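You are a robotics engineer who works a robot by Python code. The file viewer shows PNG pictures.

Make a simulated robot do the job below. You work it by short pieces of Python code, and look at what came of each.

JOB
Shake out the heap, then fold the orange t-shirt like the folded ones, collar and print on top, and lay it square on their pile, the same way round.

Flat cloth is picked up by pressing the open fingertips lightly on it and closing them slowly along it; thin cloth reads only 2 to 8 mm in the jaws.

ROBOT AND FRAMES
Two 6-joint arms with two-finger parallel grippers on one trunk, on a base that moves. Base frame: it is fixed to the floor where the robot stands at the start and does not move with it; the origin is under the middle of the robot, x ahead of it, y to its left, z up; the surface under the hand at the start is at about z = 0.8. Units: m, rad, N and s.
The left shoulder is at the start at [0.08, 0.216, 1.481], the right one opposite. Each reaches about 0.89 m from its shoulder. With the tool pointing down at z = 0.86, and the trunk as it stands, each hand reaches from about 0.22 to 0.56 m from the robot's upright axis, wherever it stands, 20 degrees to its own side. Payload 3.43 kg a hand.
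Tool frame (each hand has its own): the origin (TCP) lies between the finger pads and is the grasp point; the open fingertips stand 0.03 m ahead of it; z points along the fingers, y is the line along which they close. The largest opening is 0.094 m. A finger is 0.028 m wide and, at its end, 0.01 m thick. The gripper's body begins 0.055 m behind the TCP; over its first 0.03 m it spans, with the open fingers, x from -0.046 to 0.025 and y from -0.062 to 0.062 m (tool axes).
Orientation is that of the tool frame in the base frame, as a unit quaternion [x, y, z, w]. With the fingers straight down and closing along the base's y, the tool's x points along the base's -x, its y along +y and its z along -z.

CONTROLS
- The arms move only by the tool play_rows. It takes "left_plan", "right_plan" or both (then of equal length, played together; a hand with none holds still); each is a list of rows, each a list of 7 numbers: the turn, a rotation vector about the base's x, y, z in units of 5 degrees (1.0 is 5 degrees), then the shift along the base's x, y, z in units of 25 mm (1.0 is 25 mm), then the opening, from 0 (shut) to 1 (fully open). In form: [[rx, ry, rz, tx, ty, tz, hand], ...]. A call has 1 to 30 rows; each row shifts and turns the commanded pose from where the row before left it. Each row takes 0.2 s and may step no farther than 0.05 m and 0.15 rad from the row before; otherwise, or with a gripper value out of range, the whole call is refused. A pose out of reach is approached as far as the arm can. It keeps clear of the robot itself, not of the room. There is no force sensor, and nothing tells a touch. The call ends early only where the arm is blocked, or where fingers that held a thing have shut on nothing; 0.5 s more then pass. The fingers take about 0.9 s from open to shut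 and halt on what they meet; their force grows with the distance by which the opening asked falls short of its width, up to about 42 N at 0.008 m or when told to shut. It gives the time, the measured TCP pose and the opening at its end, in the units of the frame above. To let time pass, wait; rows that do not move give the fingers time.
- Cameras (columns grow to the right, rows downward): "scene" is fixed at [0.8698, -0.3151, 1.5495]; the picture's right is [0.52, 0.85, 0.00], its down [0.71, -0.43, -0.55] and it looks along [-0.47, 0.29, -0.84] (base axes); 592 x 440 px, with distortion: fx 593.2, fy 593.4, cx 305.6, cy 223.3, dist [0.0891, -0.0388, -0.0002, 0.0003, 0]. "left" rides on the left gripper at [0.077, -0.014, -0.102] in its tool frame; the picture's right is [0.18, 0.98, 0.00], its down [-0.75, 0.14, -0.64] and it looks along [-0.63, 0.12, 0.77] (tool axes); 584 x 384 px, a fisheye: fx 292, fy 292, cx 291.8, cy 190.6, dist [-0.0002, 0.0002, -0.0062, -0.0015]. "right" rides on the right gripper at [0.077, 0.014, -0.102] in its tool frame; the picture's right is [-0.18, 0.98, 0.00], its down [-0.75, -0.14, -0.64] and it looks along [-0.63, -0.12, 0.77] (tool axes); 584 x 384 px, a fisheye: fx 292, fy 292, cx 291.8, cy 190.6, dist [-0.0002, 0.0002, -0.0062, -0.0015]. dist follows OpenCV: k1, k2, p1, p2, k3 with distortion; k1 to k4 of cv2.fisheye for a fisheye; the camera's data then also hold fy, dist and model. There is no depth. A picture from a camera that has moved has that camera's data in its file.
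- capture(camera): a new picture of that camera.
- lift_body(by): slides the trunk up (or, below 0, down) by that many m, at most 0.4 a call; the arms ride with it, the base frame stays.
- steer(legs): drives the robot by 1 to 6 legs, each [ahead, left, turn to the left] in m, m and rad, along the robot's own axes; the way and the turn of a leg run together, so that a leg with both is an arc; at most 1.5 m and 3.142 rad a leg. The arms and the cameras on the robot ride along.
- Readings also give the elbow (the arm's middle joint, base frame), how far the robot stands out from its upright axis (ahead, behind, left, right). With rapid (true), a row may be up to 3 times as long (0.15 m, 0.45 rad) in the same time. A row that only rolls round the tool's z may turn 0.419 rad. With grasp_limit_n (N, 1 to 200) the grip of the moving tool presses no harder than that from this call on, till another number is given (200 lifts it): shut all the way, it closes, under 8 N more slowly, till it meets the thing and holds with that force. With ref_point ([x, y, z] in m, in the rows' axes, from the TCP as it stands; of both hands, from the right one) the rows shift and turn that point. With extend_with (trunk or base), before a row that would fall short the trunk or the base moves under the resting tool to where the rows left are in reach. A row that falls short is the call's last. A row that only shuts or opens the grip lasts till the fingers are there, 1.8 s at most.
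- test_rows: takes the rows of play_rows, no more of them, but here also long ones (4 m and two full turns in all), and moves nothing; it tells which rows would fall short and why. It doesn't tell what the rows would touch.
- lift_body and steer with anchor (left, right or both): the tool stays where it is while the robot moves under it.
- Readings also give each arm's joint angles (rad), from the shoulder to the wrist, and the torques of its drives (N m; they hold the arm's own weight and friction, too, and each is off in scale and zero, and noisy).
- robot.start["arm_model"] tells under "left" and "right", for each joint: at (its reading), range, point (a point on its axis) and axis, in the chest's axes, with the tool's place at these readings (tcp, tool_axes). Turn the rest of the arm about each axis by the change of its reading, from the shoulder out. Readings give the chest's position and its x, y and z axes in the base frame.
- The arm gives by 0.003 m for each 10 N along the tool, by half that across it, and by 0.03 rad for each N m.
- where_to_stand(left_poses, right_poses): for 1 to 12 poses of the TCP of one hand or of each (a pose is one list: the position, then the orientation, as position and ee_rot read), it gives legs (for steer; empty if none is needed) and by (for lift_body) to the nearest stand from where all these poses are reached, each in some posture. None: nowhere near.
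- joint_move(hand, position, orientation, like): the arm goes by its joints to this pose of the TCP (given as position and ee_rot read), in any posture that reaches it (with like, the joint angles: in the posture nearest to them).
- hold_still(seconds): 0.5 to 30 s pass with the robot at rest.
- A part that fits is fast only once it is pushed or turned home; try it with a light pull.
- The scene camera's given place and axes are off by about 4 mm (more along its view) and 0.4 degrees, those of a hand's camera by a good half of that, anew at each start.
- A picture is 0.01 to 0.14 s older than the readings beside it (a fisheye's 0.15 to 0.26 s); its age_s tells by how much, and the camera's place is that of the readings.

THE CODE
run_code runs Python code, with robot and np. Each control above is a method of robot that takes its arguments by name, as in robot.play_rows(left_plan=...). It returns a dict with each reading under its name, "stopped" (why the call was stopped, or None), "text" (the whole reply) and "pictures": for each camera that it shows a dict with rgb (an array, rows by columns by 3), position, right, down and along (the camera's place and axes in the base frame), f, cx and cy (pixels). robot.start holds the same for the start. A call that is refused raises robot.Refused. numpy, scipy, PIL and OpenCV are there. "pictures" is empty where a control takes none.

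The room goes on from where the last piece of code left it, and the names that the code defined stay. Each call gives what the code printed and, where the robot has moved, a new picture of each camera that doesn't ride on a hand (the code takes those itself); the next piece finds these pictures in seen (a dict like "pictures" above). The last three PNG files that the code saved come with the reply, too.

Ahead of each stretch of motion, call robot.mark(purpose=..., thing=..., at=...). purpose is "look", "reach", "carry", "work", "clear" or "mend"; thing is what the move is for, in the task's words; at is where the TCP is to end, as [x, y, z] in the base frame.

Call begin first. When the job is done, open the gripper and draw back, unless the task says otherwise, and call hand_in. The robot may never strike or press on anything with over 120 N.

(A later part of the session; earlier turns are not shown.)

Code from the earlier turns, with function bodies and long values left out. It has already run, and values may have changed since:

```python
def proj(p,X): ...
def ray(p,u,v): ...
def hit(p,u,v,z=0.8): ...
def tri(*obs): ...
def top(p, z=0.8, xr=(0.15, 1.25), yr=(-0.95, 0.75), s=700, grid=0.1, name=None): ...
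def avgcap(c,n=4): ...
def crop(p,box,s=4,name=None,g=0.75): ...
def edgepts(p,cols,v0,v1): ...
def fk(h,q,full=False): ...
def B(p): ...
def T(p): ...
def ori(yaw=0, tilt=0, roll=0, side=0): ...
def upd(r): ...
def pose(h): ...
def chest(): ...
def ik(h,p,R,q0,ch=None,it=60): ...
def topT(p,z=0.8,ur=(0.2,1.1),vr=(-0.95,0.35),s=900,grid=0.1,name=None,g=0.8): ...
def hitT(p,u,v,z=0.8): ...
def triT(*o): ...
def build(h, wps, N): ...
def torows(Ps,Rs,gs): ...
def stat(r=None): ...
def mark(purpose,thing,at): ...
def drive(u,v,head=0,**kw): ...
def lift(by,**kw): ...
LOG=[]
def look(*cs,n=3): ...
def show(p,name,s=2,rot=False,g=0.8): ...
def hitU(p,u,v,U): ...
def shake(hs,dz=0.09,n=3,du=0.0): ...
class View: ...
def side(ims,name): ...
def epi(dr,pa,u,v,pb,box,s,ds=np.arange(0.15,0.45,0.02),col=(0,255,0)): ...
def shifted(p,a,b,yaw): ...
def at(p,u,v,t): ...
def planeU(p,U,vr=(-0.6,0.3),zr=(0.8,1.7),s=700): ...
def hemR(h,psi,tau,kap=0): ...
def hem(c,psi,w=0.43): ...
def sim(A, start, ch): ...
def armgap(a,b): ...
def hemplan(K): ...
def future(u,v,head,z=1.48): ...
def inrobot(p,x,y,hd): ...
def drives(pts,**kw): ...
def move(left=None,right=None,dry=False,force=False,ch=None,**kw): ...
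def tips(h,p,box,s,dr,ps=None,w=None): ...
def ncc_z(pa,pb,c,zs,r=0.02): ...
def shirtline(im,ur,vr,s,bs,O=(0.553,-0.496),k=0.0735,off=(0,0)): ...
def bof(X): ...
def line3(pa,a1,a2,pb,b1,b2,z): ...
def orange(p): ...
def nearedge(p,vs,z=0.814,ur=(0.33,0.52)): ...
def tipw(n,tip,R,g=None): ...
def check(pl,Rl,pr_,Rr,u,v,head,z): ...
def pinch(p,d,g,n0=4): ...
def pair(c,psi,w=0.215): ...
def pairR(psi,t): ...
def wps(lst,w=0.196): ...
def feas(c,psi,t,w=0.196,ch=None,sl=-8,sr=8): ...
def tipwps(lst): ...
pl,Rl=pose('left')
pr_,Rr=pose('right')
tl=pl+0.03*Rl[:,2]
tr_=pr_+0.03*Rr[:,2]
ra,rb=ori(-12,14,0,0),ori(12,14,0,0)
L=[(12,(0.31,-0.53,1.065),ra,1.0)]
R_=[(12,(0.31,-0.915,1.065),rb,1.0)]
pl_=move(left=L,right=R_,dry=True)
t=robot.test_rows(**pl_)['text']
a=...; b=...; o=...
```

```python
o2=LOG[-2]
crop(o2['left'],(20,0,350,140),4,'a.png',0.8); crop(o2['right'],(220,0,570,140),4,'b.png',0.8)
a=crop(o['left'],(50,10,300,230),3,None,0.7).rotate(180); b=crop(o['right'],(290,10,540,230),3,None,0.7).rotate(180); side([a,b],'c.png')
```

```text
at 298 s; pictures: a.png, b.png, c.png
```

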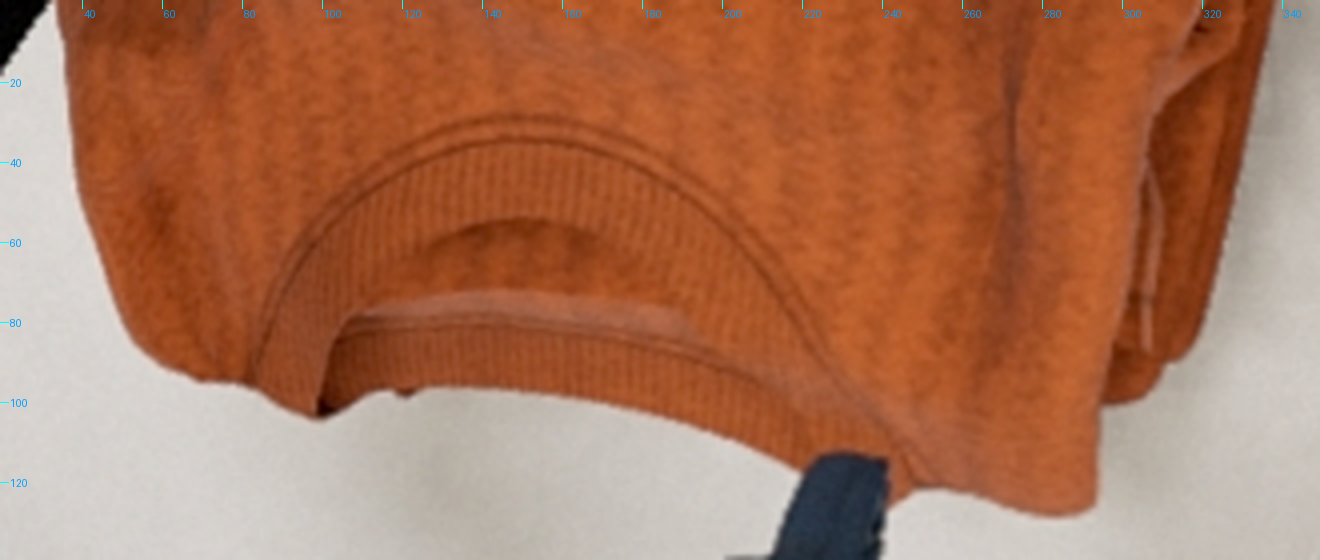

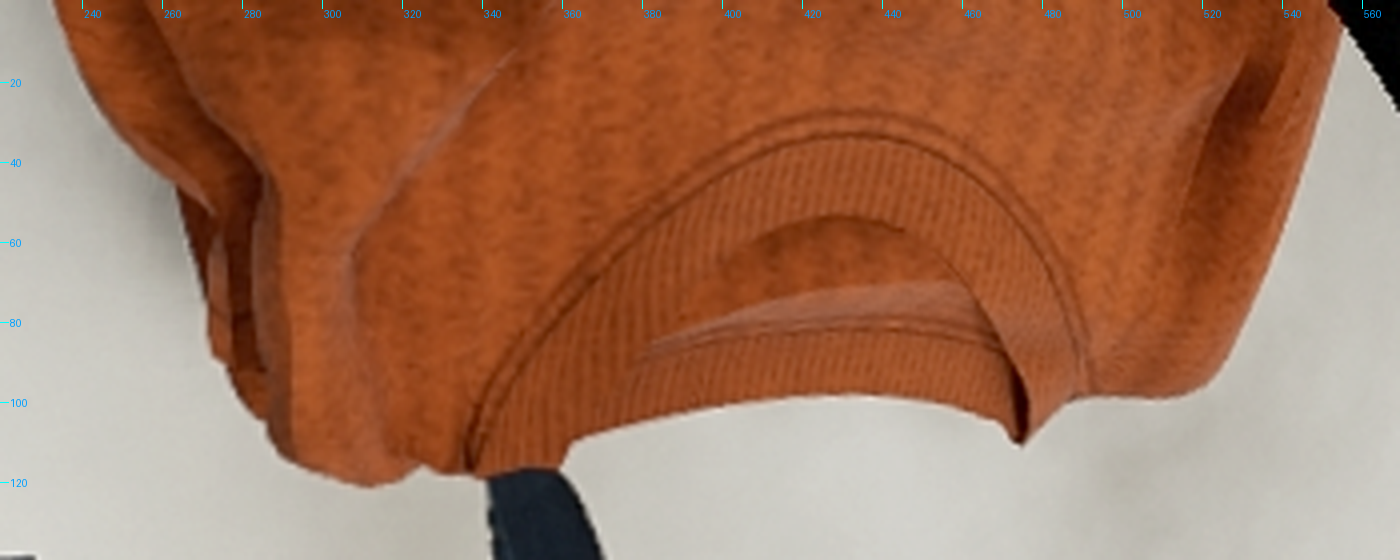

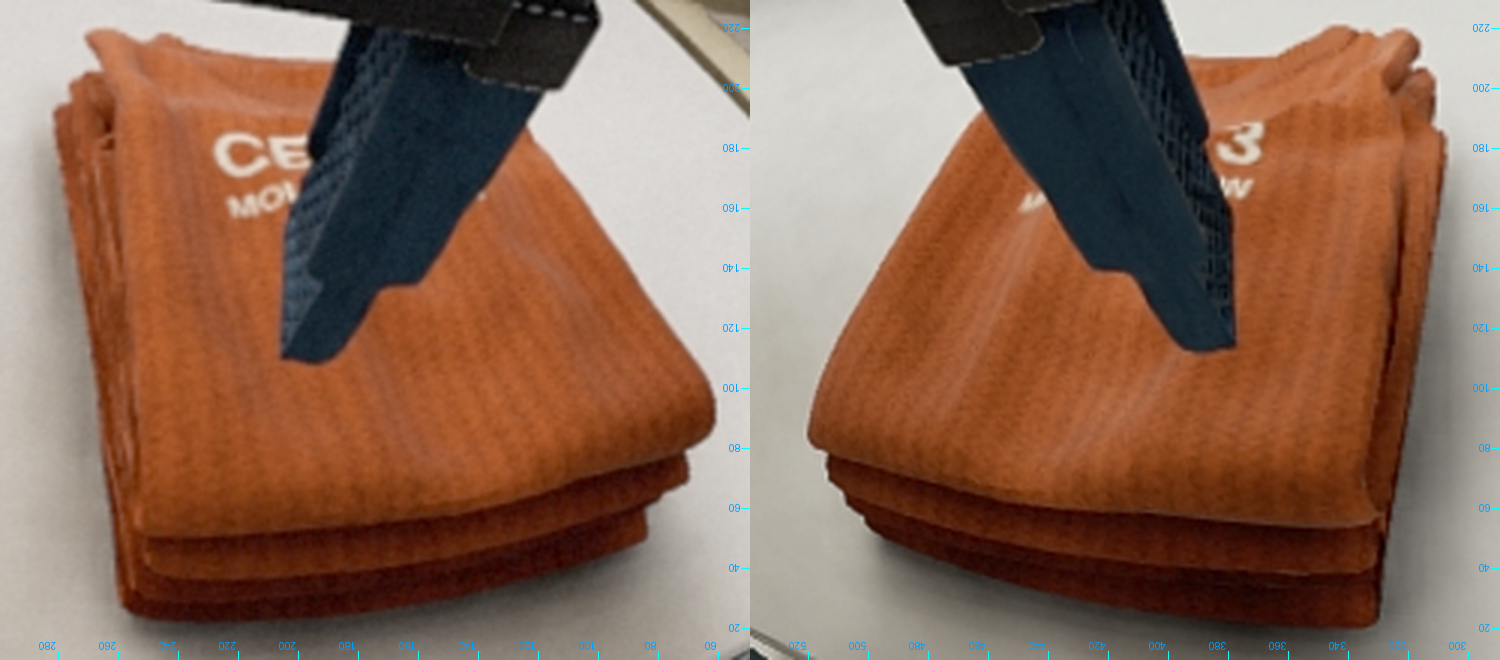

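```python
zs=np.arange(0.85,0.93,0.001)
print('collar end')
for u in(0.585,0.61,0.635):
    print(u,[ncc_z(o2['left'],o2['right'],(u,v),zs,0.012) for v in(-0.61,-0.64,-0.68,-0.72,-0.76,-0.80,-0.83)])
print('body')
for u in(0.365,0.39):
    print(u,[ncc_z(o['left'],o['right'],(u,v),zs,0.018) for v in(-0.62,-0.67,-0.72,-0.77,-0.82)])
print('across views')
for u,v in[(0.585,-0.61),(0.61,-0.605),(0.585,-0.65)]: print(u,v,ncc_z(o2['left'],o['left'],(u,v),zs,0.014))
for u,v in[(0.585,-0.83),(0.61,-0.83),(0.585,-0.80)]: print(u,v,ncc_z(o2['right'],o['right'],(u,v),zs,0.014))
# silhouettes of the three near corners on each side
for nm,p,pts in(('left',o['left'],[((252,53),0.868),((251,39),0.838),((257,27),0.808)]),('right',o['right'],[((332,56),0.868),((332,40),0.838),((332,23),0.808)])):
    print(nm,[hitT(p,a,b,z) for (a,b),z in pts])
```

```text
collar end
0.585 [(np.float64(0.851), 0.28), (np.float64(0.868), 0.38), (np.float64(0.871), 0.4), (np.float64(0.85), 0.92), (np.float64(0.85), 0.7), (np.float64(0.859), 0.36), (np.float64(0.865), 0.33)]
0.61 [(np.float64(0.894), 0.43), (np.float64(0.871), 0.77), (np.float64(0.868), 0.86), (np.float64(0.868), 0.86), (np.float64(0.872), 0.8), (np.float64(0.872), 0.86), (np.float64(0.899), 0.34)]
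0.635 [(np.float64(0.88), 0.52), (np.float64(0.873), 0.74), (np.float64(0.869), 0.55), (np.float64(0.881), 0.82), (np.float64(0.872), 0.57), (np.float64(0.873), 0.71), (np.float64(0.884), 0.36)]
body
0.365 [(np.float64(0.858), 0.71), (np.float64(0.855), 0.64), (np.float64(0.867), 0.49), (np.float64(0.86), 0.47), (np.float64(0.863), 0.47)]
0.39 [(np.float64(0.881), 0.46), (np.float64(0.874), 0.51), (np.float64(0.865), 0.51), (np.float64(0.859), 0.27), (np.float64(0.855), 0.48)]
across views
0.585 -0.61 (np.float64(0.897), 0.5)
0.61 -0.605 (np.float64(0.894), 0.48)
0.585 -0.65 (np.float64(0.851), 0.29)
0.585 -0.83 (np.float64(0.897), 0.78)
0.61 -0.83 (np.float64(0.895), 0.7)
0.585 -0.8 (np.float64(0.884), 0.28)
left [array([ 0.3484, -0.5835,  0.868 ]), array([ 0.3449, -0.589 ,  0.838 ]), array([ 0.3419, -0.5863,  0.808 ])]
right [array([ 0.3524, -0.863 ,  0.868 ]), array([ 0.3467, -0.8589,  0.838 ]), array([ 0.3367, -0.8551,  0.808 ])]
at 298 s; pictures: none, as the robot has not moved
```

Request:
hand_in()

```text
Handed in.
```

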